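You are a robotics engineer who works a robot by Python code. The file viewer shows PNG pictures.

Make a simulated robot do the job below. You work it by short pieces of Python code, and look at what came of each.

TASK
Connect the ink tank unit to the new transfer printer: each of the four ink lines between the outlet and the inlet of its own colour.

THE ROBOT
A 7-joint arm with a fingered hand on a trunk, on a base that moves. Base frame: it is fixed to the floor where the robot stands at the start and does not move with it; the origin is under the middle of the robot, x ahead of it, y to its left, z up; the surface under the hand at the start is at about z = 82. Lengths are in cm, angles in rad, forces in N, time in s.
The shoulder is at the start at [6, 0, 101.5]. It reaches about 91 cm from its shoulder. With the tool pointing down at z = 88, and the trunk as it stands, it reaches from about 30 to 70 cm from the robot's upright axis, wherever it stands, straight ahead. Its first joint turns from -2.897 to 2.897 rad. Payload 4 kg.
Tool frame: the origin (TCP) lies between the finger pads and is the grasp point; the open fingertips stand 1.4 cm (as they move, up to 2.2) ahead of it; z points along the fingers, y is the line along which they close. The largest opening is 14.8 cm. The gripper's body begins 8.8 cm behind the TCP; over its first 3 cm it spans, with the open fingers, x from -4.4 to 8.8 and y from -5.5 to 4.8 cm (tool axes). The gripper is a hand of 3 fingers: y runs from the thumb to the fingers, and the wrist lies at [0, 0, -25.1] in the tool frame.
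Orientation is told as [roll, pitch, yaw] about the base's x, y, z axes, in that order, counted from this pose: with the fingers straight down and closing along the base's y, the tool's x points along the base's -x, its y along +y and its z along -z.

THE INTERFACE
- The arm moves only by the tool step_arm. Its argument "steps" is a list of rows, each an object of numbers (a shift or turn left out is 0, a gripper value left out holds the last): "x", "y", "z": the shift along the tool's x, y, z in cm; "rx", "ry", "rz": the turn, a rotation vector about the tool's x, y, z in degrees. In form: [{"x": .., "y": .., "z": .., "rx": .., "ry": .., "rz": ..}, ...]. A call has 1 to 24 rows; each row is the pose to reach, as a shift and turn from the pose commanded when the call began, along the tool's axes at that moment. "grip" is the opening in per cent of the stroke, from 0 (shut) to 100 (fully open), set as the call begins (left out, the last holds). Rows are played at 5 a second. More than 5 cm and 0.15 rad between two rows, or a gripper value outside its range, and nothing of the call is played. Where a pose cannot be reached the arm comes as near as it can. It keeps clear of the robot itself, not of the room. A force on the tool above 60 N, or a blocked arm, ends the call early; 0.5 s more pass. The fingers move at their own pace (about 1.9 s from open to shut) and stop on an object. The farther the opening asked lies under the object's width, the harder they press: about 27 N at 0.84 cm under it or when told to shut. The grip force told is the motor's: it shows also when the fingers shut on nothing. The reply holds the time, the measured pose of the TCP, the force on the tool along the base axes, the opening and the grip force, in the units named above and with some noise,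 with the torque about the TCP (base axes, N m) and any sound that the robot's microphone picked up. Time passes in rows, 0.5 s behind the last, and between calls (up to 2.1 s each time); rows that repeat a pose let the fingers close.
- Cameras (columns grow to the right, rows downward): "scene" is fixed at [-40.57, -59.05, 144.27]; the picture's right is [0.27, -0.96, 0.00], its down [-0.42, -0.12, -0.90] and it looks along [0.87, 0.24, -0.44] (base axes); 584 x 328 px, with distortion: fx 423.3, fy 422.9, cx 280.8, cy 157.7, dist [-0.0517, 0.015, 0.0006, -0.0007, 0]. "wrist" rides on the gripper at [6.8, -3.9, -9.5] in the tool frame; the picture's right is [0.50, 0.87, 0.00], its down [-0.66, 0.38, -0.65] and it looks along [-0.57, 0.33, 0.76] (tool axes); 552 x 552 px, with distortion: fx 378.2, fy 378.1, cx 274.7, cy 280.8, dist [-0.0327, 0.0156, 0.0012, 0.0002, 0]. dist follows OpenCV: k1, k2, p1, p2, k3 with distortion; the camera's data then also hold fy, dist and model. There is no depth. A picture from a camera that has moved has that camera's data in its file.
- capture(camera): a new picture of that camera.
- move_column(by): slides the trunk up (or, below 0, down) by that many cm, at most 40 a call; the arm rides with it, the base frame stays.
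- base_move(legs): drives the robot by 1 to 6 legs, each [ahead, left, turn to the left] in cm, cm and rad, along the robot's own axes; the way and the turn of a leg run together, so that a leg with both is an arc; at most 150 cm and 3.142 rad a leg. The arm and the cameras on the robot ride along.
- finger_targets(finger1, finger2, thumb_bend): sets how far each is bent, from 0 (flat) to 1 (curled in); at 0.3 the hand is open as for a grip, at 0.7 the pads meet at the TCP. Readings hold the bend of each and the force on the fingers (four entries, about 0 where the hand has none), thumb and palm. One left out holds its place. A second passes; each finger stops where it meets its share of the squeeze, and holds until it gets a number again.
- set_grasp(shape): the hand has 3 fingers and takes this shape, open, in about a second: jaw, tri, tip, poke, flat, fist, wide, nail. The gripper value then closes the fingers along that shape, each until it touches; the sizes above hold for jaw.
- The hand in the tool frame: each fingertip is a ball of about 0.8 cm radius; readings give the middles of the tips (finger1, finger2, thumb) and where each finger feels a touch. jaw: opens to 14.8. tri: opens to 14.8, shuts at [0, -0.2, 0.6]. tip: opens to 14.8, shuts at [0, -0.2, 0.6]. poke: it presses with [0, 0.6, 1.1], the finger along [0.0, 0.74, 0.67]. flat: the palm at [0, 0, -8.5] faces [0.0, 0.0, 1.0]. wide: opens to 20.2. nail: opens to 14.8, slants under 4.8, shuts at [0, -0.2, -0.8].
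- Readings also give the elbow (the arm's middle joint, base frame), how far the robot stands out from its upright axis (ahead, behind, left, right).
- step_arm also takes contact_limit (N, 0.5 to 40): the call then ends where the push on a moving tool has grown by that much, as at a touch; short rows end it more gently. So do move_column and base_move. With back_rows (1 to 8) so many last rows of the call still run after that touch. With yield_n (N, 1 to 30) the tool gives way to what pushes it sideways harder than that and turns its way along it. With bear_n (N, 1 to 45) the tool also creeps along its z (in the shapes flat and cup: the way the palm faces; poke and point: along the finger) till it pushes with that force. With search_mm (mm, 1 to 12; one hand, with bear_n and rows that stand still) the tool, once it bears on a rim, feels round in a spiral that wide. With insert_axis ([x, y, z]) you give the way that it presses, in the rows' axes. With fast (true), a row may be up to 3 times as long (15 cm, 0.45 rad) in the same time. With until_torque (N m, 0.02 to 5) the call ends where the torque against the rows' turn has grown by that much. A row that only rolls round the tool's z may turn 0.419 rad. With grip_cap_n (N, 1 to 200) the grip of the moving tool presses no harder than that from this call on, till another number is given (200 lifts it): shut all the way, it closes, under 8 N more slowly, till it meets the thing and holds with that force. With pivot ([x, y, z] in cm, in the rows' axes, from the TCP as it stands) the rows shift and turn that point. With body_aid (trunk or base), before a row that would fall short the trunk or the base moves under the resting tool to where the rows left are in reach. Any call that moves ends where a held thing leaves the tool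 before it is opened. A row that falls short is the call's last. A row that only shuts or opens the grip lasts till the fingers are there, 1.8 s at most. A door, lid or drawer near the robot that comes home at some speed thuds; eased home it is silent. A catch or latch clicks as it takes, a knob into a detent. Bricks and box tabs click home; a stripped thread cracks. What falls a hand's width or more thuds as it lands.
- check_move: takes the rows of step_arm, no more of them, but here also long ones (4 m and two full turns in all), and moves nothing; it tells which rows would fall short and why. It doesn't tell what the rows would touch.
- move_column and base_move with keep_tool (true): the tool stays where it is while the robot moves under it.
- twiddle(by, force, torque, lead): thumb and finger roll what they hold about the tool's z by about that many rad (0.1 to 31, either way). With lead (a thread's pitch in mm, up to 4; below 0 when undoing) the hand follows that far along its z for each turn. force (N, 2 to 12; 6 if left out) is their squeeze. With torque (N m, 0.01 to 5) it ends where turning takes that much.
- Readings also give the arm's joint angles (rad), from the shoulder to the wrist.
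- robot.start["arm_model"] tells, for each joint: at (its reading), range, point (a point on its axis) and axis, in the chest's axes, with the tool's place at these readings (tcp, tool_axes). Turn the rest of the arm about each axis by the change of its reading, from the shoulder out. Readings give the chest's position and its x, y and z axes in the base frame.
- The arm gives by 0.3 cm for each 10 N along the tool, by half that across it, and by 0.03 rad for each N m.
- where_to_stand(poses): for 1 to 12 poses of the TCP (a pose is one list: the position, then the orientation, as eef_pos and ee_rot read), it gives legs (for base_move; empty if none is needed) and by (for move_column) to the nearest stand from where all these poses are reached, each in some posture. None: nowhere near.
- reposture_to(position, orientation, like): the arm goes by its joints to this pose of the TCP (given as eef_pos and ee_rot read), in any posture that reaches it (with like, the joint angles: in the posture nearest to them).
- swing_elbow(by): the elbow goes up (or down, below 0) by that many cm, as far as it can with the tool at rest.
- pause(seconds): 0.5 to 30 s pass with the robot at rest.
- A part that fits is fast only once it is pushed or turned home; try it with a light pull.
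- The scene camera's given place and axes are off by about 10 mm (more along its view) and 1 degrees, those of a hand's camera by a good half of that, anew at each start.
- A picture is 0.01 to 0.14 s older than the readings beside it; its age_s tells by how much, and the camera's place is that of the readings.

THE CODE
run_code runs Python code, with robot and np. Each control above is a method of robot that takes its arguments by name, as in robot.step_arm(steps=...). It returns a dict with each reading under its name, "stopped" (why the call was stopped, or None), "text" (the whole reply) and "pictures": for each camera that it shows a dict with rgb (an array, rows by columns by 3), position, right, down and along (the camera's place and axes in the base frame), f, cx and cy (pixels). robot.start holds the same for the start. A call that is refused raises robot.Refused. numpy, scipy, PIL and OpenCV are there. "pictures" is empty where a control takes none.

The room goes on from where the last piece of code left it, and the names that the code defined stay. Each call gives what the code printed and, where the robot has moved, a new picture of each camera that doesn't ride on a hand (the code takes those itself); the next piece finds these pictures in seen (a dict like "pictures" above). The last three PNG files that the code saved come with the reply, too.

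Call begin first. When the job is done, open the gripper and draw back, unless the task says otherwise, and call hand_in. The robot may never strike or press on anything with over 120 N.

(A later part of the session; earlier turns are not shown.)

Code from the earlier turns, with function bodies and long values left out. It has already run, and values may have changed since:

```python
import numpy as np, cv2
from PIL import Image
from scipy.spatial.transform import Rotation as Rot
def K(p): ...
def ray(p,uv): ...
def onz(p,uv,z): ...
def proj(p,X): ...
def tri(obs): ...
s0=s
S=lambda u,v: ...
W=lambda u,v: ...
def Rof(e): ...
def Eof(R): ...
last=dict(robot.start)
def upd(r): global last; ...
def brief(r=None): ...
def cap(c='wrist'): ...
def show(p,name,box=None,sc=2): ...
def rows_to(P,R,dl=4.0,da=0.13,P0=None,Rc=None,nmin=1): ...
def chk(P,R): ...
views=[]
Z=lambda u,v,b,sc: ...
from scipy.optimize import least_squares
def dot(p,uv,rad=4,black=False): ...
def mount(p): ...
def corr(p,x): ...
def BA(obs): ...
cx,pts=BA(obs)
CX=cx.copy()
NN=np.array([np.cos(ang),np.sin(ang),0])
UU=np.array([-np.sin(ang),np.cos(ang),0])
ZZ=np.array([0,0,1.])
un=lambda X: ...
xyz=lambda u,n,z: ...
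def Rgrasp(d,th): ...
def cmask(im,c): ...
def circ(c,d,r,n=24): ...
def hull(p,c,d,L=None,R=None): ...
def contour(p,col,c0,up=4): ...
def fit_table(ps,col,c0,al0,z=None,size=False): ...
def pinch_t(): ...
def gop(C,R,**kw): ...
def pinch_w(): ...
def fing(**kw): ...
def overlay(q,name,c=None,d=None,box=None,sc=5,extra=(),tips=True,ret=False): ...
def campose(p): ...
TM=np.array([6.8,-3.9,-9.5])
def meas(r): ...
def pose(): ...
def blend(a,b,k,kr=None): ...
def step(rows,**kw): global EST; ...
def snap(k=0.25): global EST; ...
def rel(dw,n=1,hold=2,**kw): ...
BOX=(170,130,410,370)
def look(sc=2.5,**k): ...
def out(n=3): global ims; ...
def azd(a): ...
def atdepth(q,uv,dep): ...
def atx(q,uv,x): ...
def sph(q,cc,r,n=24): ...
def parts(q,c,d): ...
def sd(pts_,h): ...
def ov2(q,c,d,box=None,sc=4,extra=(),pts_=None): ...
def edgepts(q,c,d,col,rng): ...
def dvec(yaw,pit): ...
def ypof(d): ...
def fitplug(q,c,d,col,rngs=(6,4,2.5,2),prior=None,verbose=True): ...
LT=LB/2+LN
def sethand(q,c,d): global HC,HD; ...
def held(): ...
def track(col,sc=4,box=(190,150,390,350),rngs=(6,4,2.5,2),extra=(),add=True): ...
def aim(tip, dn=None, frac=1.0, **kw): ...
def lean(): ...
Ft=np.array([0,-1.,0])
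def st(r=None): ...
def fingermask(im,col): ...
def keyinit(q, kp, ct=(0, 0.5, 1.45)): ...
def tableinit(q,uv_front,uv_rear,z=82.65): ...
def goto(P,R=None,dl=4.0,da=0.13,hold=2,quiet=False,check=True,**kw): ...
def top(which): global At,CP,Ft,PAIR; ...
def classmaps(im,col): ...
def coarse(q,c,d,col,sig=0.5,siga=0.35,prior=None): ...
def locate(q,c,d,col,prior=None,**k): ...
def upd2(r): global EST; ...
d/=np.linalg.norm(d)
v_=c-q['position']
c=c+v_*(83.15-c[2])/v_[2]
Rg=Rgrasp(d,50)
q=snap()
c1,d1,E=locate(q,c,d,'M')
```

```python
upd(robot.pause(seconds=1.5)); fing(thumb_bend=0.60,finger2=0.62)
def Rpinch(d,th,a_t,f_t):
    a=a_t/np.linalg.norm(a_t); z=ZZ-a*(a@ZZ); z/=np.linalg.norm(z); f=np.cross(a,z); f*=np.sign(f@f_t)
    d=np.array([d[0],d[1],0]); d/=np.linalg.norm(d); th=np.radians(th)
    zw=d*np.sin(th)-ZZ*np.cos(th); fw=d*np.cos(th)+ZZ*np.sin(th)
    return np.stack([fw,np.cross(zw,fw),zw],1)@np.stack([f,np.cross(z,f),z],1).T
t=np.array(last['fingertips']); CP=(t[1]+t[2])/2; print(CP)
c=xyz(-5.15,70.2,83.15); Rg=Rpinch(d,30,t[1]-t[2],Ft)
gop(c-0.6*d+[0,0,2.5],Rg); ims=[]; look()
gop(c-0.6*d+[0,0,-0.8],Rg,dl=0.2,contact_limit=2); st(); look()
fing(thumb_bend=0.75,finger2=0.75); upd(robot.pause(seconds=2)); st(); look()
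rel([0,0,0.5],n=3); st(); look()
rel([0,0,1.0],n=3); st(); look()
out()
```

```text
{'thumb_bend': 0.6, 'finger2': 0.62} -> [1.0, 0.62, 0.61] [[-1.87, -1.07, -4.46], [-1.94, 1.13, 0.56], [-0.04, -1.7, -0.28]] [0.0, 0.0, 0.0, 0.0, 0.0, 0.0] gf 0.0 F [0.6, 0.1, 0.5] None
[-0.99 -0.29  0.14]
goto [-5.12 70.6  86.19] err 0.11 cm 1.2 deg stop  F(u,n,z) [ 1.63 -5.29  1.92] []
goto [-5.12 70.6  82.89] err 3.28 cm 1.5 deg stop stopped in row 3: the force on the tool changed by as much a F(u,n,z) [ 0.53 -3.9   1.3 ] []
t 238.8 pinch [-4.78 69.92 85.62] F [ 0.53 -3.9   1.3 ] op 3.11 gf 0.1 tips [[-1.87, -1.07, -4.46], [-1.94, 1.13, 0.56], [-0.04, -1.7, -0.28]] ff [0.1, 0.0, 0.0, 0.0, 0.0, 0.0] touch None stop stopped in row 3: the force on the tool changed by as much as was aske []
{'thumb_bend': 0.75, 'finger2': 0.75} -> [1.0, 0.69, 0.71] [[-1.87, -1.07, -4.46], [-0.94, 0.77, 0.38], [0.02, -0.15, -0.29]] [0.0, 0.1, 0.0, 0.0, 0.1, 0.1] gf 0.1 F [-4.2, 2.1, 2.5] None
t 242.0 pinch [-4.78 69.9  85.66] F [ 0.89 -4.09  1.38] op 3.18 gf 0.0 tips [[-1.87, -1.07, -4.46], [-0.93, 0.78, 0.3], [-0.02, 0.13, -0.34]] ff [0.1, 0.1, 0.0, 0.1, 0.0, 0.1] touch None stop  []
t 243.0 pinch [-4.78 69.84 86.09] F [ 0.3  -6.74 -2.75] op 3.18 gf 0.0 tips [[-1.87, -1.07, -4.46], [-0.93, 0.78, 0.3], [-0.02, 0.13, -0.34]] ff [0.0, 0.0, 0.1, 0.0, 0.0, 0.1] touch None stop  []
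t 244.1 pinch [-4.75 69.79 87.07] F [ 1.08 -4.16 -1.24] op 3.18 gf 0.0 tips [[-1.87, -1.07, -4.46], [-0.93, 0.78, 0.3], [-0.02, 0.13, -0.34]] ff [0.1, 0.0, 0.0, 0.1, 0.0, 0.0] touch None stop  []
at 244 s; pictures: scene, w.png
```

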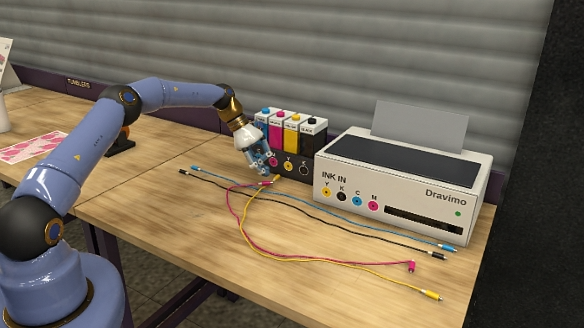

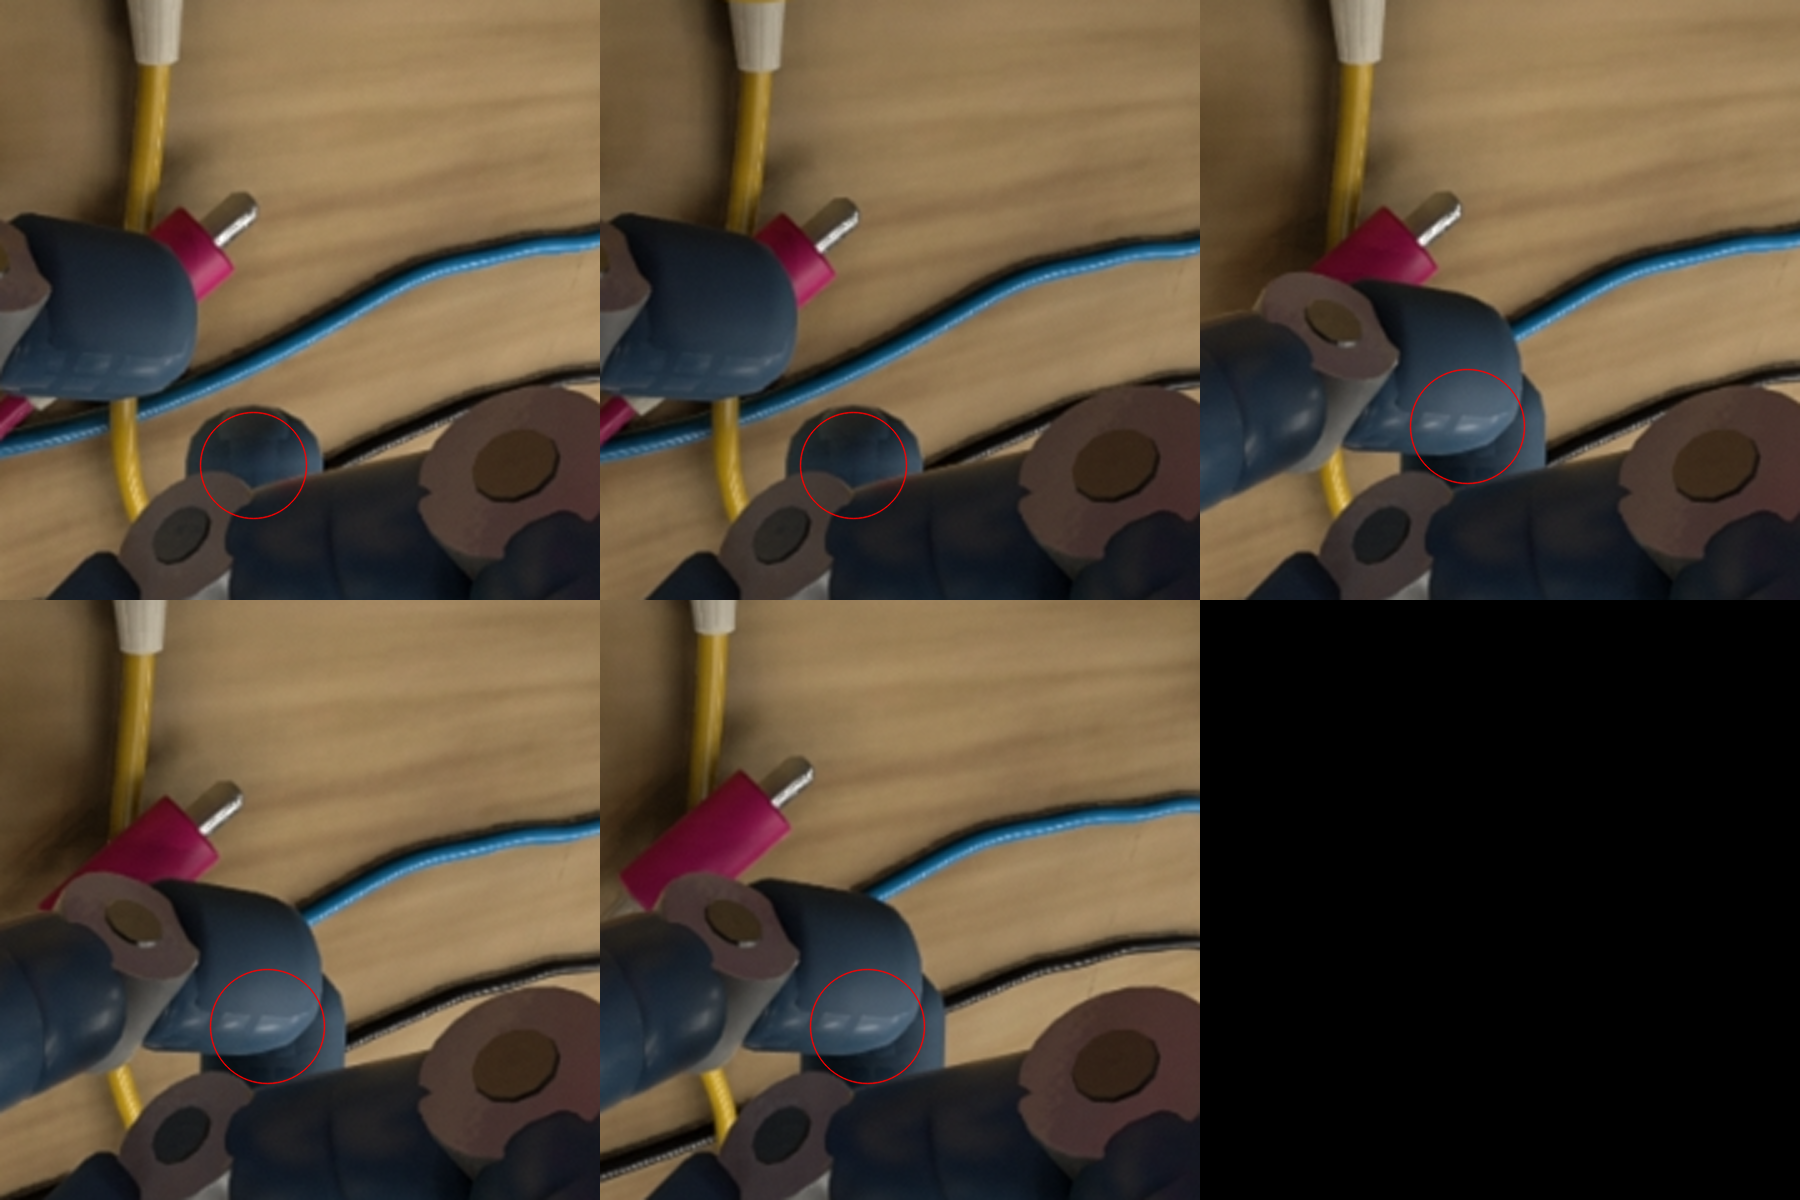

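```python
P,R=pose(); print('camera at',un(P+R@TM))
rel(-NN*5+[0,0,1],n=3); st()
upd(robot.set_grasp(shape='tip')) if False else None
step([{}]*4,grip=50,grip_cap_n=200); print(last['shape'])
top('f1'); gop(xyz(-4,62,94),Rgrasp(NN,45))
q=snap(); overlay(q,'w.png',None,None,None,2,extra=[pts['tY'],pts['tK'],pts['tM'],pts['tC'],pts['pY']],tips=False)
s=cap('scene'); Image.fromarray(np.hstack([s0['rgb'][90:200,230:350],s['rgb'][90:200,230:350]])).resize((240*6,110*6),Image.BICUBIC).save('s0.png')
```

```text
camera at [ 1.13 77.15 95.92]
t 245.2 pinch [-4.65 64.8  88.1 ] F [-0.46 -0.26  0.34] op 3.18 gf 0.0 tips [[-1.87, -1.07, -4.46], [-0.93, 0.78, 0.3], [-0.02, 0.13, -0.34]] ff [0.0, 0.0, 0.0, 0.0, 0.1, 0.0] touch None stop  []
tip
goto [-4.   62.18 95.1 ] err 0.08 cm 0.3 deg stop  F(u,n,z) [ 0.41  0.04 -0.07] []
at 249 s; pictures: scene, w.png, s0.png
```

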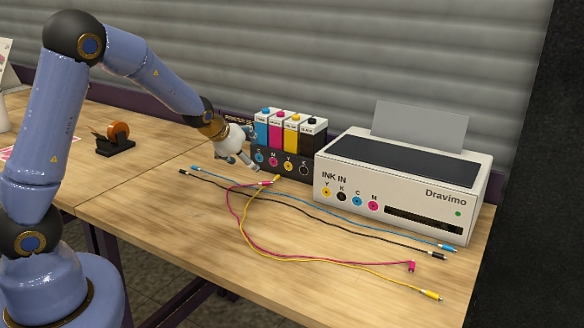

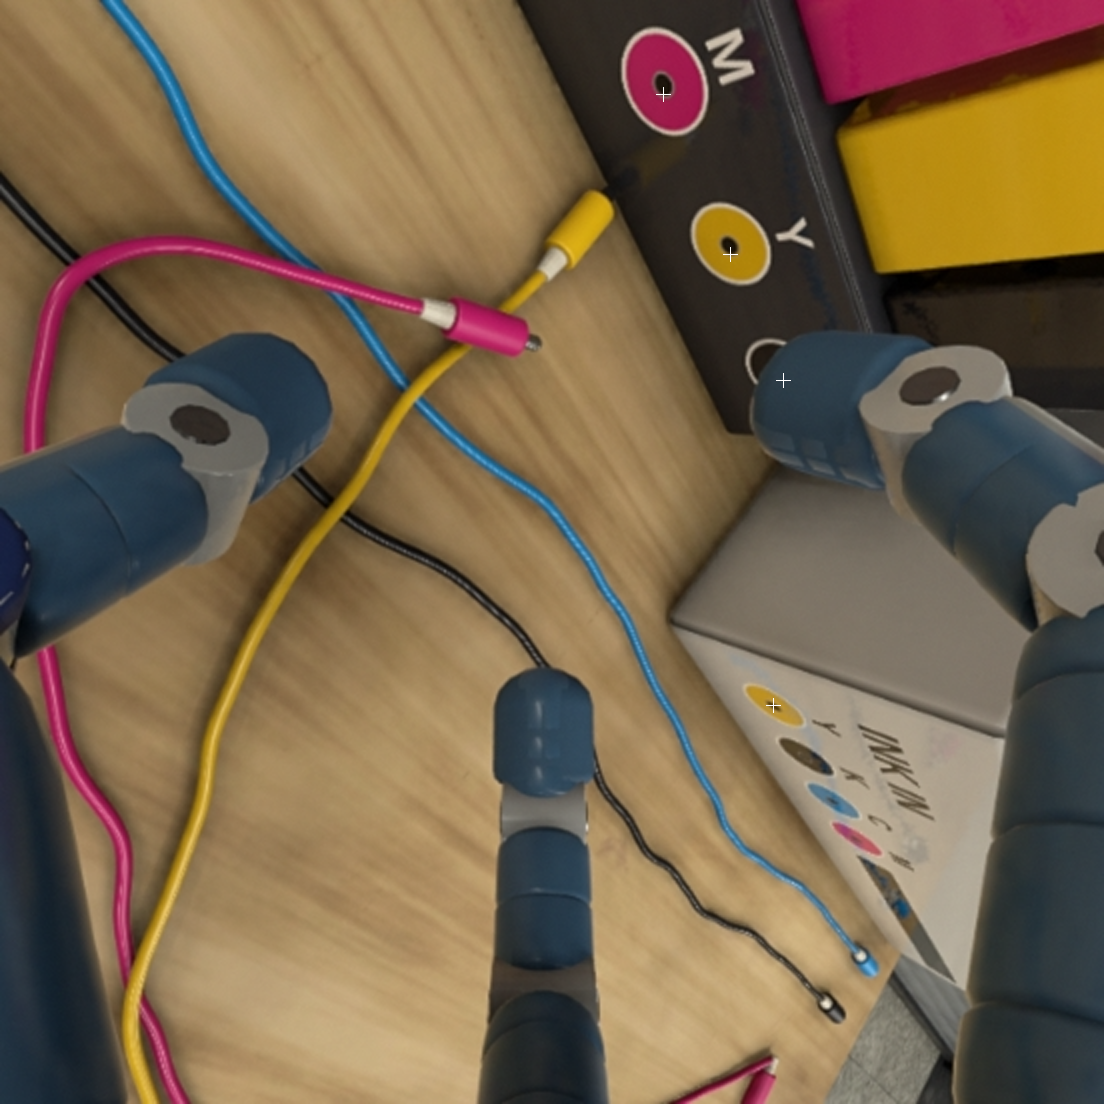

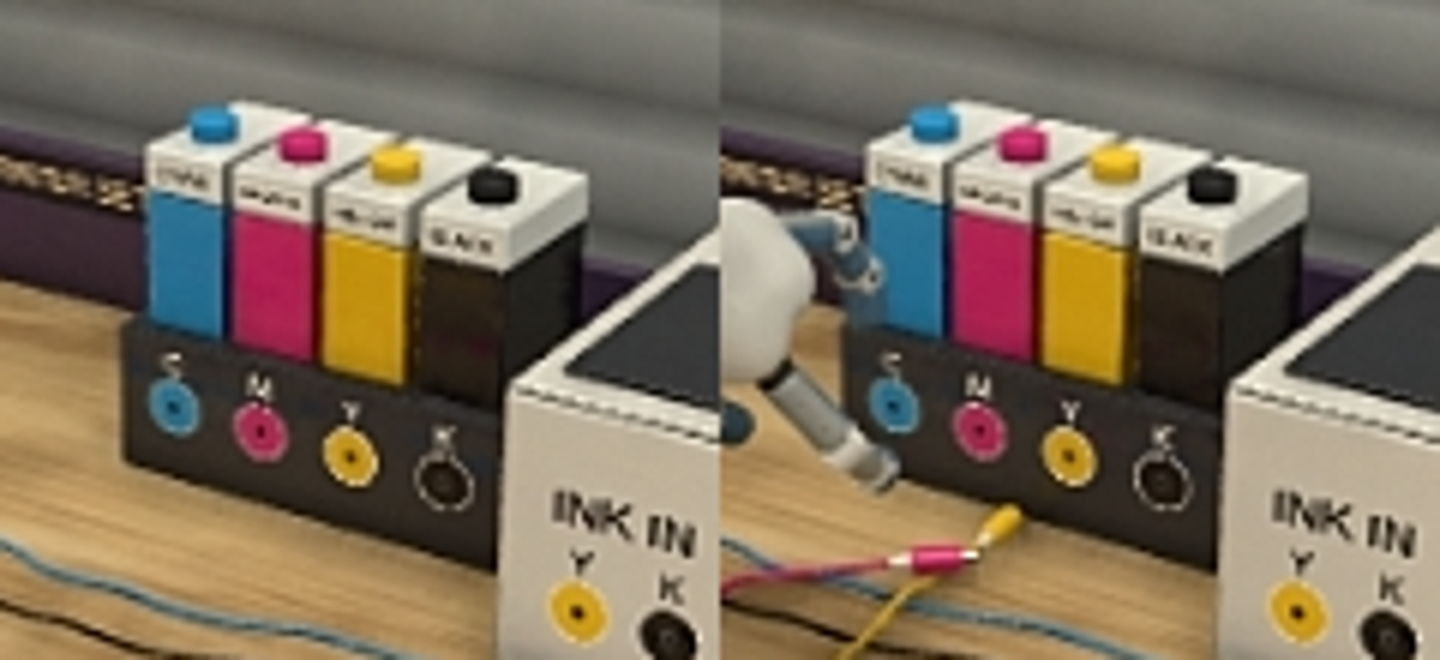

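```python
BOXES={'tank':(np.array([-17.3,78,82]),np.array([6.5,92,102.5])),'printer':(np.array([-63.5,70,82]),np.array([-21.8,98,98.5]))}
def spheres(r_open=None):
    S=[(TM+np.array([0.45,-0.25,-0.6]),1.9,'cam'),(np.array([5.0,-2.9,-12.5]),1.5,'bracket'),(np.array([0,0,-11.]),4.8,'palm'),(np.array([0,0,-17.]),3.9,'flange'),(np.array([0,0,-25.1]),4.6,'wrist')]
    for t,nm in zip(np.array(last['fingertips']),['f1','f2','th']):
        e={'f1':np.array([.866,.5,0]),'f2':np.array([-.866,.5,0]),'th':np.array([0,-1.,0])}[nm]; r=t@e
        if t[2]<-2.5: S.append((e*2.3+[0,0,-3],1.2,nm+'mid'))
        else: S+= [(t,0.85,nm),(e*(r+1.4)+[0,0,-0.7],1.0,nm+'dj'),(e*(3.6+0.55*r)+[0,0,-3.4],1.2,nm+'mid')]
    return S
def clearance(P,R):
    best=(99,'')
    for t,r,nm in spheres():
        X=un(P+R@t)
        for k,(lo,hi) in BOXES.items():
            dd=np.linalg.norm(np.maximum(0,np.maximum(lo-X,X-hi)))-r
            if dd<best[0]: best=(dd,nm+'-'+k)
        if nm in('cam','palm','flange','wrist','bracket') and X[2]-r-82+0.5<best[0]: best=(X[2]-r-82+0.5,nm+'-table')
    return best
_goto=goto
def goto(P,R=None,margin=0.4,**kw):
    P0,R0_=pose()
    if R is None: R=R0_
    rv=Rot.from_matrix(R0_.T@R).as_rotvec(); c0=clearance(P0,R0_)[0]
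    worst=min(clearance(P0+(P-P0)*s_,R0_@Rot.from_rotvec(rv*s_).as_matrix()) for s_ in np.linspace(0.05,1,20))
    if worst[0]<min(margin,c0-0.05): raise RuntimeError('clearance %.2f %s'%worst)
    r=_goto(P,R,**kw)
    F=np.linalg.norm(r.get('mean force',r['ft_force']))
    if 'contact_limit' not in kw and F>3: raise RuntimeError('unexpected force %s'%r['ft_force'])
    return r
c1,d1,E=locate(q,c,d,'M'); v_=c1-q['position']; c=c1+v_*(83.15-c1[2])/v_[2]; d=d1*[1,1,0]; d/=np.linalg.norm(d); print(un(c))
step([{}]*4,grip=25); fing(finger1=0.625,finger2=0.625,thumb_bend=1.0); upd(robot.pause(seconds=1)); print(last['joint angles'])
Ft=np.array([0,1.,0]); At=np.cross(ZZ,Ft); CP=np.array([0,0.8,0.6]); Rg=Rgrasp(d,25)
gop(xyz(-2,62,94),Rg); print(last['joint angles'])
gop(c-0.2*d+[0,0,2.5],Rg); q=snap(); c1,d1,E=locate(q,c,d,'M'); Image.fromarray(ov2(q,c1,d1,BOX,4,pts_=E)).save('w.png'); print(clearance(*pose()))
```

```text
fit M centre [-5.07 70.3  83.  ] tool [-2.95 -0.56 14.32] yaw -52.7 pitch 3.4 tip [-6.86 71.66 83.14] med 0.03 [89, 14, 26]
[-5.02 70.22 83.15]
{'finger1': 0.625, 'finger2': 0.625, 'thumb_bend': 1.0} -> [0.62, 0.62, 1.0] [[2.03, 1.1, 0.6], [-2.05, 1.1, 0.57], [0.03, 2.7, -3.5]] [0.1, 0.1, 0.0, 0.0, 0.0, 0.1] gf 0.1 F [0.3, 0.3, 0.1] None
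[0.738, 0.311, 0.358, 2.04, -0.019, 0.03, 0.913]
goto [-1.22 61.41 94.21] err 0.15 cm 0.3 deg stop  F(u,n,z) [-0.32 -0.19  0.34] []
[-0.012, 0.513, -0.255, 1.566, -0.318, 0.86, 1.192]
goto [-4.08 69.51 85.86] err 0.13 cm 0.2 deg stop  F(u,n,z) [-0.11  0.5  -0.57] []
fit M centre [-5.16 70.31 83.08] tool [0.07 0.03 3.19] yaw -52.3 pitch 3.1 tip [-6.94 71.69 83.2 ] med 0.21 [133, 0, 59]
(np.float64(3.5405996500766603), 'f1mid-tank')
at 256 s; pictures: scene, w.png
```

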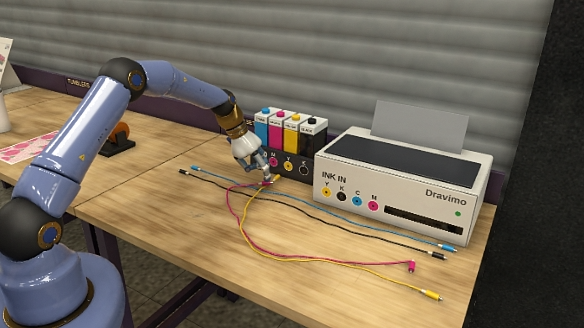

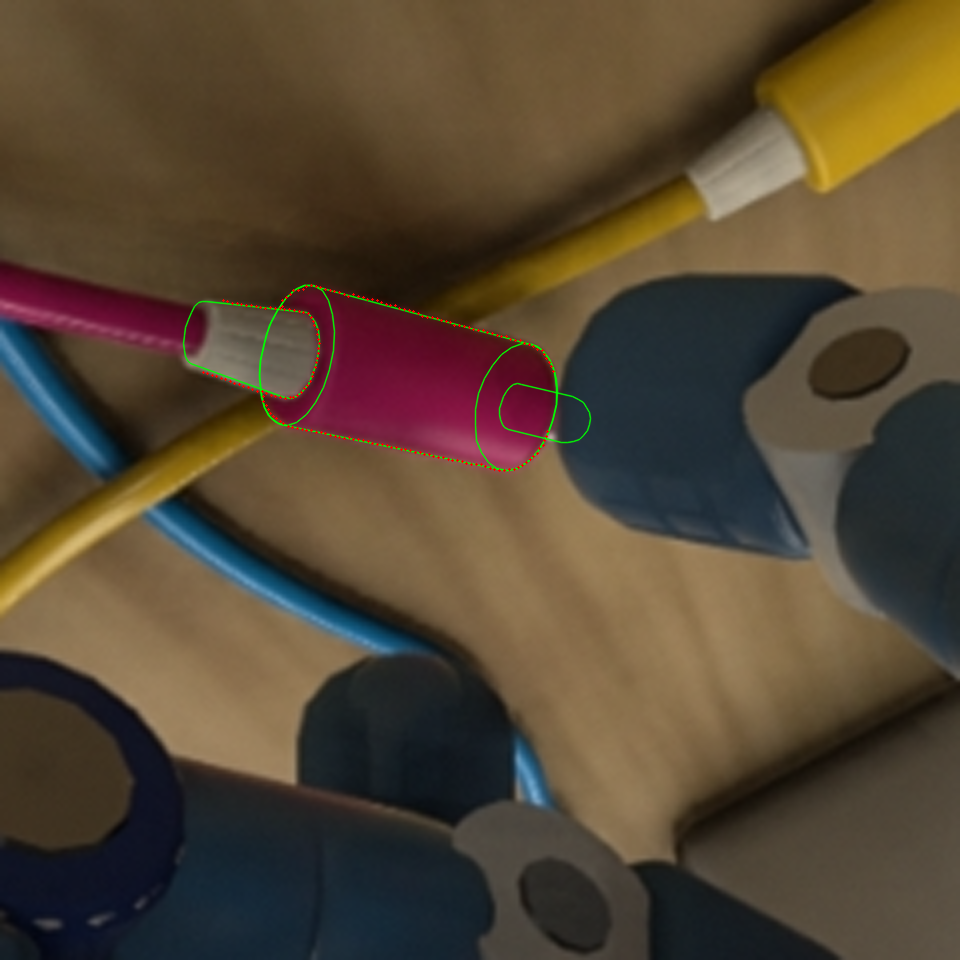

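```python
c=xyz(-5.13,70.28,83.1); ims=[]
gop(c-0.1*d+[0,0,0.05],Rg,dl=0.25,contact_limit=2); st(); look()
fing(finger1=0.73,finger2=0.73); upd(robot.pause(seconds=1.5)); st(); look()
rel([0,0,0.5],n=3); st()
rel([0,0,1.0],n=3); st(); look()
out()
```

```text
goto [-4.27 69.63 83.36] err 0.30 cm 0.2 deg stop  F(u,n,z) [-0.13  0.12 -0.01] []
t 259.0 pinch [-5.04 70.26 83.11] F [-0.13  0.12 -0.01] op 3.66 gf 0.0 tips [[2.03, 1.1, 0.6], [-2.05, 1.1, 0.57], [-0.01, 2.83, -3.81]] ff [0.1, 0.1, 0.0, 0.0, 0.0, 0.1] touch None stop  []
{'finger1': 0.73, 'finger2': 0.73} -> [0.68, 0.68, 1.0] [[1.13, 0.41, 0.69], [-1.17, 0.42, 0.58], [-0.01, 2.83, -3.81]] [11.5, 9.1, 0.1, 0.0, 0.0, 0.0] gf 10.3 F [0.2, -1.6, 5.6] None
t 261.7 pinch [-5.02 70.25 83.06] F [-1.56  0.7   5.03] op 3.89 gf 10.0 tips [[1.13, 0.41, 0.69], [-1.17, 0.42, 0.58], [0.03, 2.82, -3.92]] ff [11.5, 9.0, 0.0, 0.1, 0.0, 0.0] touch [[0.77, 0.33, 0.88], [-0.61, 0.3, 0.66], None] stop  []
t 262.7 pinch [-5.05 70.28 83.59] F [-0.43  0.01  0.12] op 3.98 gf 7.4 tips [[1.26, 0.21, 0.5], [-1.04, 0.21, 0.64], [0.03, 2.82, -3.92]] ff [7.4, 7.5, 0.1, 0.0, 0.1, 0.1] touch [[0.53, 0.33, 0.64], [-0.55, 0.29, 0.48], None] stop  []
t 264.0 pinch [-5.09 70.29 84.56] F [ 0.25 -0.01 -0.12] op 3.98 gf 7.8 tips [[1.26, 0.21, 0.5], [-1.04, 0.21, 0.64], [0.03, 2.82, -3.92]] ff [7.4, 7.6, 0.1, 0.0, 0.0, 0.0] touch [[0.58, 0.43, 0.56], [-0.58, 0.35, 0.52], None] stop  []
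at 264 s; pictures: scene, w.png
```

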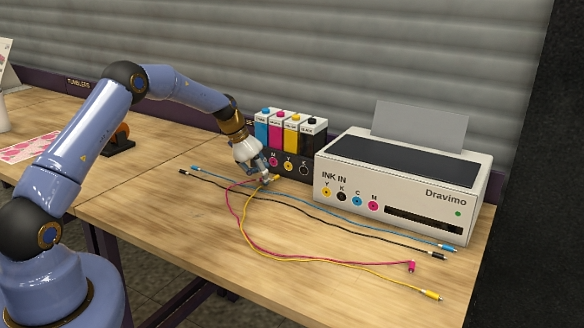

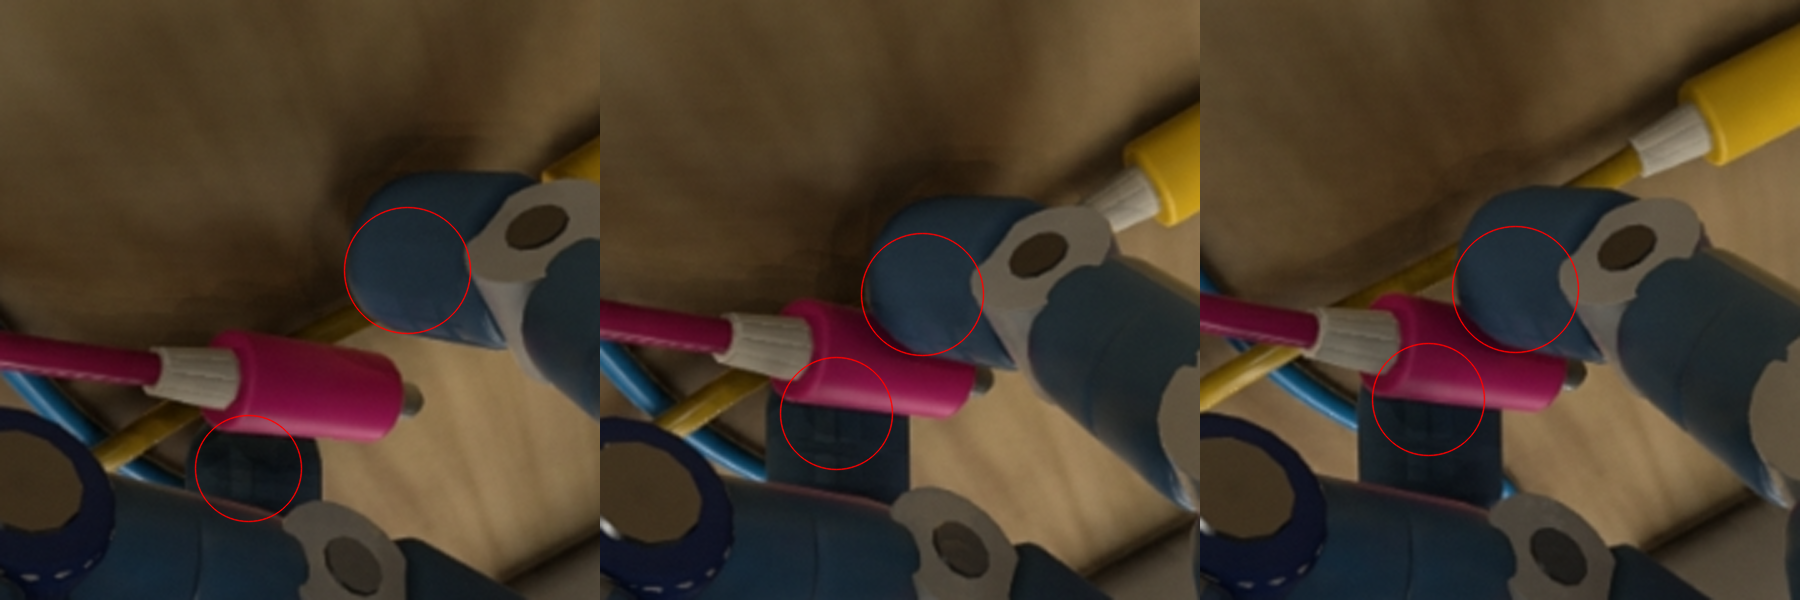

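```python
def handprior(q):
    t=q['tips'][PAIR]; m=q['P']+q['R']@(t[0]+t[1])/2; a=q['R']@(t[0]-t[1]); a/=np.linalg.norm(a)
    def pr(c,d):
        e=c-m; e=e-d*(e@d); return np.array([e@a/0.05])
    return pr
def track(col,sc=3,box=(190,160,390,360),extra=(),add=True,sig=0.25,siga=0.2,crs=True):
    q=snap(); pr=handprior(q)
    if crs: c,d,E=locate(q,*held(),col,prior=pr,sig=sig,siga=siga)
    else: c,d,E=fitplug(q,*held(),col,rngs=(3,2,2),prior=pr)
    sethand(q,c,d)
    if add: ims.append(ov2(q,c,d,box,sc,extra=extra,pts_=E))
    return q,c,d
PAIR=[0,1]; P,R=pose(); HC=np.array([0.1,0.4,0.6]); HD=R.T@d; ims=[]
track('M')
gop(xyz(0,68,86),Rgrasp(azd(-40),25),dl=1,da=0.05); track('M'); st()
gop(xyz(-2.0,72.5,86.5),Rgrasp(NN,25),dl=1,da=0.05); track('M',extra=[pts['tM']]); st()
out()
```

```text
fit M centre [-4.46 69.9  84.4 ] tool [0.09 0.12 0.38] yaw -54.4 pitch 1.0 tip [-6.29 71.21 84.44] med 0.21 [72, 12, 78]
goto [ 0.39 67.1  86.21] err 0.24 cm 0.3 deg stop  F(u,n,z) [ 0.53 -0.26  0.05] []
fit M centre [ 0.35 67.46 85.83] tool [0.02 0.17 0.49] yaw -26.4 pitch 1.9 tip [-0.65 69.48 85.9 ] med 0.20 [68, 14, 55]
t 266.6 pinch [ 0.08 68.02 85.99] F [ 0.53 -0.26  0.05] op 3.98 gf 7.7 tips [[1.22, 0.24, 0.72], [-1.04, 0.21, 0.64], [0.03, 2.82, -3.92]] ff [7.4, 7.5, 0.1, 0.1, 0.0, 0.0] touch [[0.62, 0.34, 0.53], [-0.62, 0.34, 0.53], None] stop  []
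goto [-2.   71.52 86.71] err 0.22 cm 0.4 deg stop  F(u,n,z) [0.2  0.3  0.22] []
fit M centre [-1.69 71.68 86.69] tool [0.38 0.13 0.08] yaw 1.0 pitch 6.6 tip [-1.65 73.91 86.95] med 0.26 [58, 6, 81]
t 269.2 pinch [-2.07 72.5  86.51] F [0.2  0.3  0.22] op 3.96 gf 6.9 tips [[1.22, 0.24, 0.72], [-1.04, 0.21, 0.64], [0.03, 2.82, -3.92]] ff [7.3, 7.3, 0.0, 0.1, 0.0, 0.1] touch [[0.71, 0.33, 0.55], [-0.56, 0.26, 0.51], None] stop  []
at 269 s; pictures: scene, w.png
```

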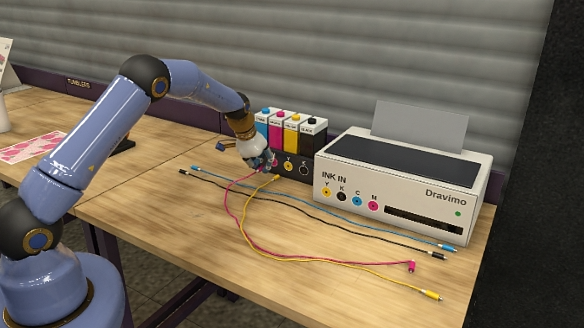

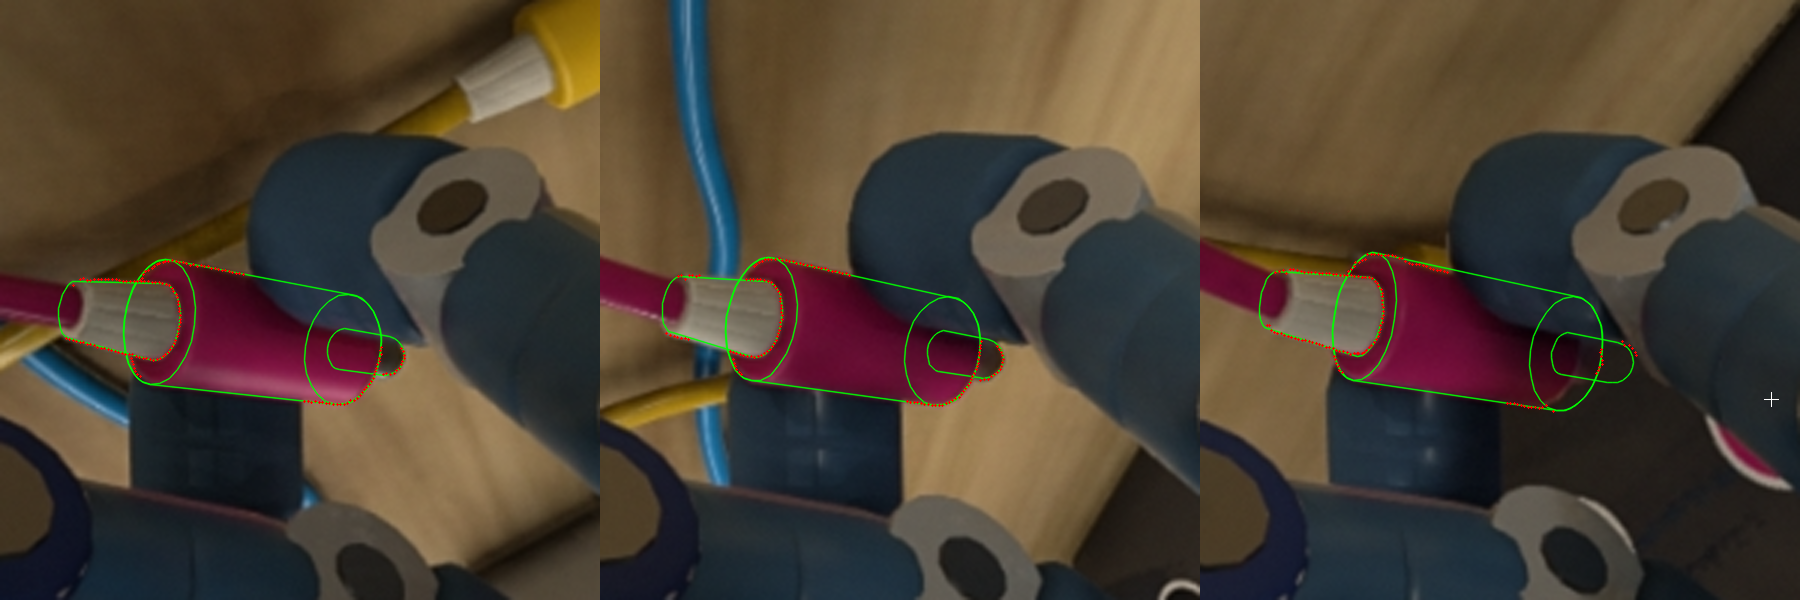

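```python
def rectify(q,S,half=2.6,res=0.025):
    t=np.arange(-half,half+1e-6,res); A,B=np.meshgrid(t,t)
    X=S+np.outer(A.ravel(),-UU)+np.outer(B.ravel(),-ZZ)
    if ((X-q['position'])@q['along']).min()<2: return None,t
    uv=proj(q,X).astype(np.float32).reshape(len(t),len(t),2)
    return cv2.remap(q['rgb'],uv[...,0],uv[...,1],cv2.INTER_CUBIC),t
def ring(q,S,col,dbg=False):
    """centre of the socket's coloured disc; returns the point on the face, rms, share of the circle seen"""
    v=S-q['position']
    if v@q['along']<3 or v@NN/np.linalg.norm(v)<0.3: return None
    uv=proj(q,S)[0]
    if uv.min()<0 or uv.max()>552: return None
    im,t=rectify(q,S)
    if im is None: return None
    res=t[1]-t[0]
    if col=='K': f=im.astype(np.float32).mean(2); f=-f
    else:
        h=cv2.cvtColor(im,cv2.COLOR_RGB2HSV).astype(np.float32); f=-im.astype(np.float32).min(2)
    f=cv2.GaussianBlur(f,(0,0),1.0)
    ang=np.linspace(0,2*np.pi,72,endpoint=False); rr=np.arange(1.0,2.05,res); c0=np.zeros(2); best=None
    P_=[]
    for a in ang:
        xy=np.outer(rr,[np.cos(a),np.sin(a)]); pr=cv2.remap(f,((xy[:,:1]-t[0])/res).astype(np.float32),((xy[:,1:]-t[0])/res).astype(np.float32),cv2.INTER_LINEAR).ravel()
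        g=pr[:-4]-pr[4:]; i=np.argmax(g)
        if g[i]>10:
            lo,hi=max(0,i-4),min(len(g),i+5); w=np.clip(g[lo:hi]-0.5*g[i],0,None); r_=(w*rr[2:-2][lo:hi]).sum()/w.sum()
            P_.append([r_*np.cos(a),r_*np.sin(a)])
    if len(P_)<25: return None
    P_=np.array(P_)
    s=least_squares(lambda x:np.linalg.norm(P_-x[:2],axis=1)-x[2],[0,0,1.55],loss='cauchy',f_scale=0.04)
    inl=np.abs(s.fun)<0.06
    return S-UU*s.x[0]-ZZ*s.x[1],s.x[2],inl.sum()/72,np.sqrt(np.mean(s.fun[inl]**2)) if inl.any() else 9
obs2={k:[] for k in pts if k[0] in 'tp'}
for i,v in enumerate(views):
    q_=corr(v,CX)
    for k in obs2:
        o=ring(q_,pts[k],k[1])
        if o is not None and o[2]>0.8:
            obs2[k].append((i,proj(q_,o[0])[0])); print(i,k,un(o[0]-pts[k]),'r %.2f seen %.2f rms %.3f'%o[1:])
```

```text
0 tY [-0.    0.    0.09] r 1.32 seen 0.97 rms 0.013
0 tM [ 0.   -0.    0.08] r 1.34 seen 0.97 rms 0.016
0 tC [-0.    0.    0.11] r 1.31 seen 0.99 rms 0.015
4 tK [ 0.07 -0.   -0.02] r 1.37 seen 1.00 rms 0.011
4 tY [ 0.04  0.   -0.01] r 1.35 seen 0.99 rms 0.010
4 tM [ 0.03 -0.   -0.01] r 1.38 seen 0.99 rms 0.008
4 tC [ 0.09 -0.   -0.01] r 1.37 seen 0.94 rms 0.004
5 tK [-0.03  0.    0.01] r 1.39 seen 1.00 rms 0.006
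5 tY [-0.08 -0.    0.03] r 1.38 seen 0.99 rms 0.003
5 tM [-0.07 -0.    0.04] r 1.39 seen 0.99 rms 0.004
5 tC [-0.07 -0.    0.04] r 1.38 seen 0.99 rms 0.006
6 tK [ 0.07  0.   -0.  ] r 1.38 seen 1.00 rms 0.009
6 tY [ 0.06 -0.    0.01] r 1.36 seen 0.97 rms 0.009
6 tM [ 0.12  0.   -0.03] r 1.37 seen 0.99 rms 0.016
6 tC [ 0.1  -0.    0.03] r 1.36 seen 0.96 rms 0.019
7 tK [ 0.08 -0.   -0.02] r 1.36 seen 0.99 rms 0.009
7 tY [ 0.07  0.   -0.01] r 1.35 seen 0.97 rms 0.011
7 pY [0.02 0.   0.  ] r 1.38 seen 1.00 rms 0.008
7 pK [ 0.05 -0.    0.03] r 1.39 seen 1.00 rms 0.011
7 pC [ 0.06 -0.    0.03] r 1.38 seen 1.00 rms 0.010
7 pM [0.09 0.   0.06] r 1.37 seen 1.00 rms 0.011
8 tK [-0.05  0.   -0.01] r 1.37 seen 1.00 rms 0.007
8 tY [-0.05 -0.    0.02] r 1.36 seen 0.99 rms 0.011
8 pY [-0.03  0.    0.06] r 1.40 seen 1.00 rms 0.005
8 pK [-0.03  0.    0.05] r 1.40 seen 1.00 rms 0.006
8 pC [-0.04  0.    0.04] r 1.39 seen 1.00 rms 0.006
8 pM [-0.04  0.    0.05] r 1.39 seen 1.00 rms 0.006
9 tY [-0.14  0.    0.  ] r 1.31 seen 0.97 rms 0.029
9 tM [-0.08 -0.   -0.  ] r 1.33 seen 0.89 rms 0.030
9 tC [-0.18 -0.    0.02] r 1.31 seen 0.90 rms 0.030
9 pY [-0.01 -0.    0.  ] r 1.38 seen 1.00 rms 0.008
9 pK [-0.01  0.    0.01] r 1.39 seen 1.00 rms 0.010
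9 pC [0.   0.   0.01] r 1.38 seen 1.00 rms 0.006
9 pM [0.02 0.   0.02] r 1.38 seen 1.00 rms 0.006
43 tY [-0.12 -0.    0.08] r 1.38 seen 0.99 rms 0.003
43 tM [-0.08  0.    0.08] r 1.39 seen 1.00 rms 0.007
44 tY [-0.23  0.    0.34] r 1.36 seen 0.82 rms 0.014
47 tY [-0.07 -0.    0.02] r 1.38 seen 0.99 rms 0.004
47 tC [-0.12  0.    0.06] r 1.37 seen 0.90 rms 0.013
57 tY [-0.07 -0.    0.01] r 1.38 seen 0.82 rms 0.007
57 tM [-0.07 -0.    0.03] r 1.39 seen 0.99 rms 0.005
58 tY [-0.04 -0.    0.03] r 1.38 seen 0.83 rms 0.010
58 tM [-0.05  0.    0.05] r 1.39 seen 0.99 rms 0.005
59 tY [-0.1 -0.   0. ] r 1.39 seen 1.00 rms 0.003
59 tM [-0.07 -0.    0.03] r 1.39 seen 1.00 rms 0.004
59 tC [-0.11 -0.    0.06] r 1.38 seen 1.00 rms 0.006
60 tM [ 0.01 -0.    0.07] r 1.40 seen 0.99 rms 0.004
60 tC [-0.01  0.    0.1 ] r 1.39 seen 1.00 rms 0.004
61 tM [-0.16 -0.    0.07] r 1.39 seen 0.99 rms 0.004
61 tC [-0.25  0.    0.1 ] r 1.37 seen 1.00 rms 0.004
62 tM [-0.05  0.    0.2 ] r 1.38 seen 1.00 rms 0.008
62 tC [-0.11 -0.    0.26] r 1.36 seen 1.00 rms 0.008
63 tK [-0.05 -0.    0.05] r 1.38 seen 1.00 rms 0.007
63 tY [-0.11 -0.    0.08] r 1.38 seen 1.00 rms 0.005
63 tC [-0.11  0.    0.11] r 1.38 seen 1.00 rms 0.008
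87 tY [0.32 0.   0.13] r 1.38 seen 1.00 rms 0.011
87 tM [0.28 0.   0.16] r 1.39 seen 1.00 rms 0.006
87 pY [0.02 0.   0.07] r 1.35 seen 0.83 rms 0.027
94 tC [ 0.36 -0.    0.02] r 1.38 seen 1.00 rms 0.013
at 269 s; pictures: none, as the robot has not moved
```

```python
def BA2(obs2,verbose=True):
    vi=sorted({i for o in obs2.values() for i,_ in o}); idx={i:j for j,i in enumerate(vi)}
    order={'tK':('t',0),'tY':('t',1),'tM':('t',2),'tC':('t',3),'pY':('p',3),'pK':('p',2),'pC':('p',1),'pM':('p',0)}
    def socks(x):
        o={}
        for k,(dv,j) in order.items():
            y=x[6:9] if dv=='t' else x[9:12]; sp=5.5 if dv=='t' else 4.5
            o[k]=xyz(y[0]+j*sp,y[1]+j*sp*x[12],y[2])
        return o
    def res(x):
        S=socks(x); vs={}
        for i in vi:
            q_=corr(views[i],x); q_['position']=q_['position']+x[13+3*idx[i]:16+3*idx[i]]; vs[i]=q_
        r=[(proj(vs[i],S[k])[0]-uv)/0.5 for k,o in obs2.items() for i,uv in o]
        return np.r_[np.concatenate(r),x[:3]/0.5,x[3:6]/0.01,x[13:]/0.07]
    x0=np.r_[CX,un(pts['tK']),un(pts['pM']),0,np.zeros(3*len(vi))]
    s=least_squares(res,x0,loss='soft_l1'); x=s.x
    cov=np.linalg.inv(s.jac.T@s.jac); sd_=np.sqrt(np.diag(cov))
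    print('mount',x[:3],np.degrees(x[3:6]),'sd',sd_[:3],np.degrees(sd_[3:6])); print('tK',x[6:9],'pM',x[9:12],'slope',x[12],'sd',sd_[6:12])
    if verbose:
        for i in vi: print(i,un(x[13+3*idx[i]:16+3*idx[i]]),end=' | ')
    n=sum(len(o) for o in obs2.values()); print('\npix rms',np.sqrt(np.mean(s.fun[:2*n]**2))*0.5)
    return x[:6],socks(x)
CX2,S2=BA2(obs2); print(CX[:3],np.degrees(CX[3:]))
```

```text
mount [-0.   -0.11  0.22] [0.2  0.3  0.03] sd [0.06 0.08 0.09] [0.1  0.1  0.09]
tK [-13.46  78.13  86.48] pM [-38.61  70.05  86.52] slope -0.003250925485848492 sd [0.04 0.05 0.08 0.04 0.08 0.09]
0 [-0.09  0.03  0.01] | 4 [ 0.03  0.01 -0.02] | 5 [ 0.15 -0.06 -0.06] | 6 [-0.03  0.03 -0.02] | 7 [-0.03 -0.05  0.03] | 8 [ 0.06 -0.01 -0.04] | 9 [ 0.   -0.03  0.04] | 43 [ 0.01 -0.    0.01] | 44 [-0.05  0.01 -0.03] | 47 [0.01 0.03 0.08] | 57 [0.02 0.01 0.03] | 58 [-0.    0.01  0.01] | 59 [0.02 0.01 0.04] | 60 [-0.06  0.03 -0.03] | 61 [ 0.06 -0.05  0.01] | 62 [-0.02 -0.03 -0.03] | 63 [ 0.12 -0.01 -0.01] | 87 [-0.06  0.03 -0.02] | 94 [-0.08  0.    0.  ] | 
pix rms 0.12416500965900625
[ 0.12 -0.22  0.11] [0.13 0.05 0.07]
at 269 s; pictures: none, as the robot has not moved
```

```python
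CX=CX2.copy(); SK=dict(S2); ims=[]
HC=np.array([0.05,0.15,0.45]); HD=Rgrasp(NN,25).T@NN
for v in views[-3:-1]:
    q=corr(v,CX); c1,d1,E=fitplug(q,q['P']+q['R']@HC,q['R']@HD,'M',rngs=(3,2,2),prior=handprior(q)); print(q['R'].T@d1)
sethand(q,c1,d1)
q=snap(); ims.append(ov2(q,*held(),(190,160,390,360),3))
q,c1,d1=track('M',crs=False)
aim(SK['tM']-NN*1.0,frac=0.0,dl=0.7,margin=0.2); print(clearance(*pose())); st()
q=snap(); ims.append(ov2(q,*held(),(230,160,430,360),3,extra=[SK['tM']]))
for k in ['tM','tY','tK']:
    o=ring(q,SK[k],k[1])
    if o: print(k,un(o[0]-SK[k]),o[1:])
out()
```

```text
fit M centre [-4.59 69.79 84.37] tool [-0.08  0.15  0.43] yaw -54.1 pitch 1.2 tip [-6.41 71.11 84.41] med 0.24 [73, 12, 78]
[-0.03  0.91  0.4 ]
fit M centre [ 0.16 67.44 85.79] tool [-0.15  0.2   0.55] yaw -26.0 pitch 2.1 tip [-0.82 69.46 85.87] med 0.18 [70, 14, 55]
[-0.04  0.92  0.39]
fit M centre [-2.08 71.75 86.5 ] tool [0.02 0.09 0.3 ] yaw -4.6 pitch 1.5 tip [-2.26 73.99 86.56] med 0.25 [68, 14, 79]
goto [-2.3  74.65 86.65] err 0.16 cm 0.2 deg stop  F(u,n,z) [-0.16  0.02  0.2 ] []
(np.float64(1.4487512826204068), 'f1dj-tank')
t 271.0 pinch [-2.3  75.65 86.47] F [-0.16  0.02  0.2 ] op 3.96 gf 7.8 tips [[1.22, 0.24, 0.72], [-1.04, 0.21, 0.64], [0.03, 2.82, -3.92]] ff [7.3, 7.4, 0.0, 0.0, 0.0, 0.0] touch [[0.71, 0.37, 0.55], [-0.64, 0.33, 0.51], None] stop  []
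tM [-0.02 -0.    0.09] (np.float64(1.3313939426955452), np.float64(0.5138888888888888), np.float64(0.019682706998030097))
tY [-0.03  0.    0.33] (np.float64(1.5914799285396908), np.float64(0.2638888888888889), np.float64(0.03451124345887347))
tK [-0.04 -0.   -0.01] (np.float64(1.3796570981867462), np.float64(0.7083333333333334), np.float64(0.010569748564465107))
at 271 s; pictures: scene, w.png
```

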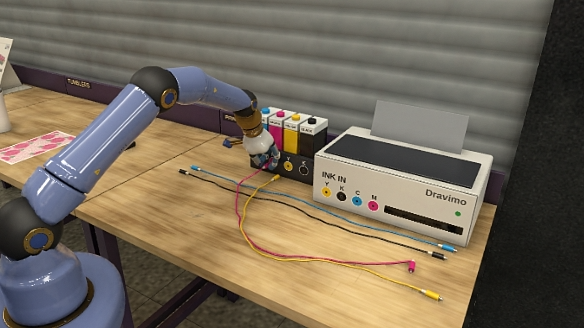

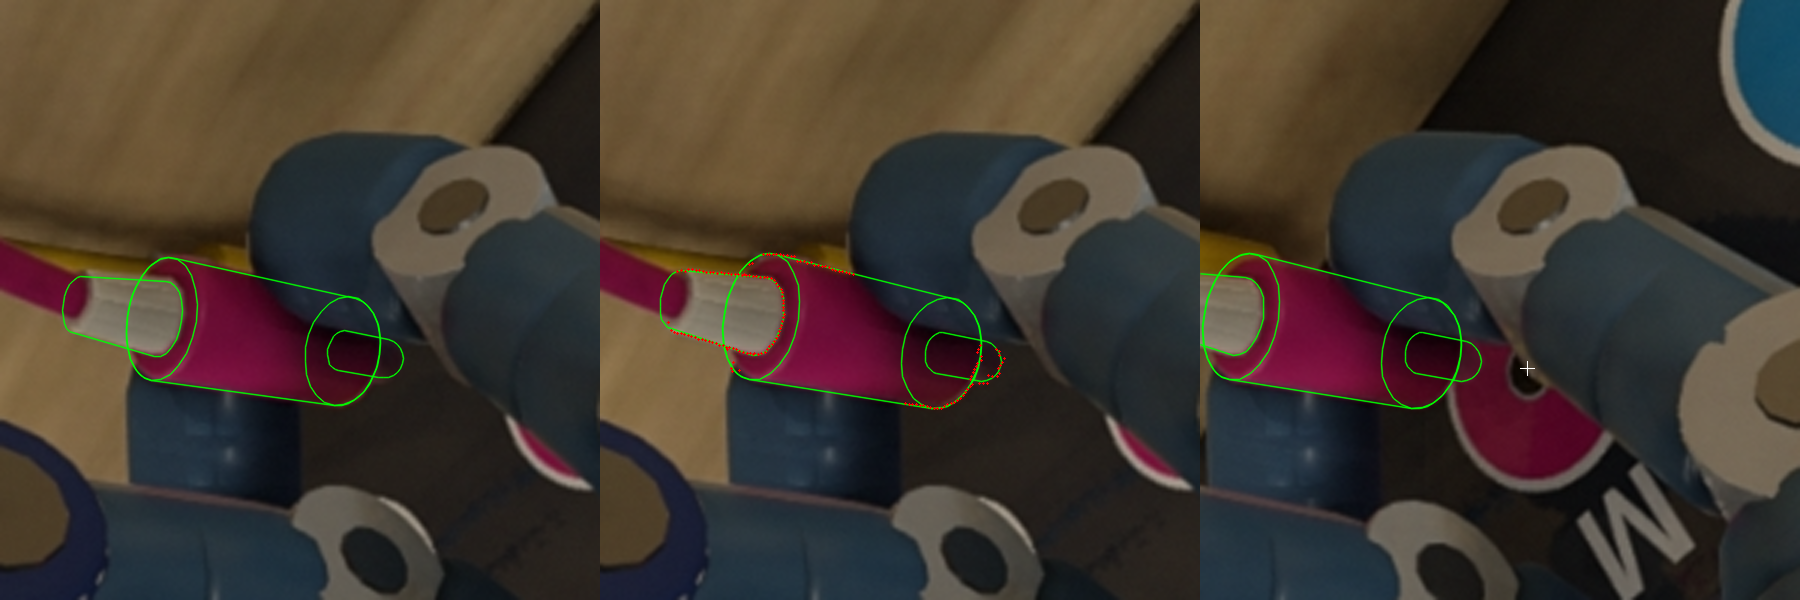

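```python
HC=np.array([-0.02,0.12,0.38]); HD=HD+np.array([0.02,0,0]); HD/=np.linalg.norm(HD)
S_=SK['tM']
def rep(S_):
    c,d=held(); print('   tip-socket (u,n,z)',un(c+d*LT-S_),'yaw/pitch',np.degrees(ypof(d)),'lean %.1f'%lean())
aim(S_-NN*0.5,dl=0.4,margin=0.1); rep(S_)
ims=[]; q=snap(); ims.append(ov2(q,*held(),(210,180,410,380),3,extra=[S_]))
r=rel(NN*1.0,n=10,hold=1,contact_limit=3); st(); rep(S_)
q=snap(); ims.append(ov2(q,*held(),(210,180,410,380),3,extra=[S_]))
out()
```

```text
goto [-2.46 75.08 86.78] err 0.10 cm 0.2 deg stop  F(u,n,z) [-0.25  0.42  0.27] []
   tip-socket (u,n,z) [ 0.02 -0.51 -0.01] yaw/pitch [0.03 0.06] lean 23.7
t 274.4 pinch [-2.39 77.04 86.53] F [ 0.4 -2.2  0.3] op 3.82 gf 7.8 tips [[1.17, 0.09, 0.6], [-1.16, 0.14, 0.44], [0.04, 2.87, -3.89]] ff [7.3, 7.6, 0.1, 0.0, 0.0, 0.0] touch [[0.69, 0.1, 0.42], [-0.57, 0.13, 0.53], None] stop  []
   tip-socket (u,n,z) [ 0.02  0.48 -0.01] yaw/pitch [0.05 0.09] lean 23.7
at 274 s; pictures: scene, w.png
```

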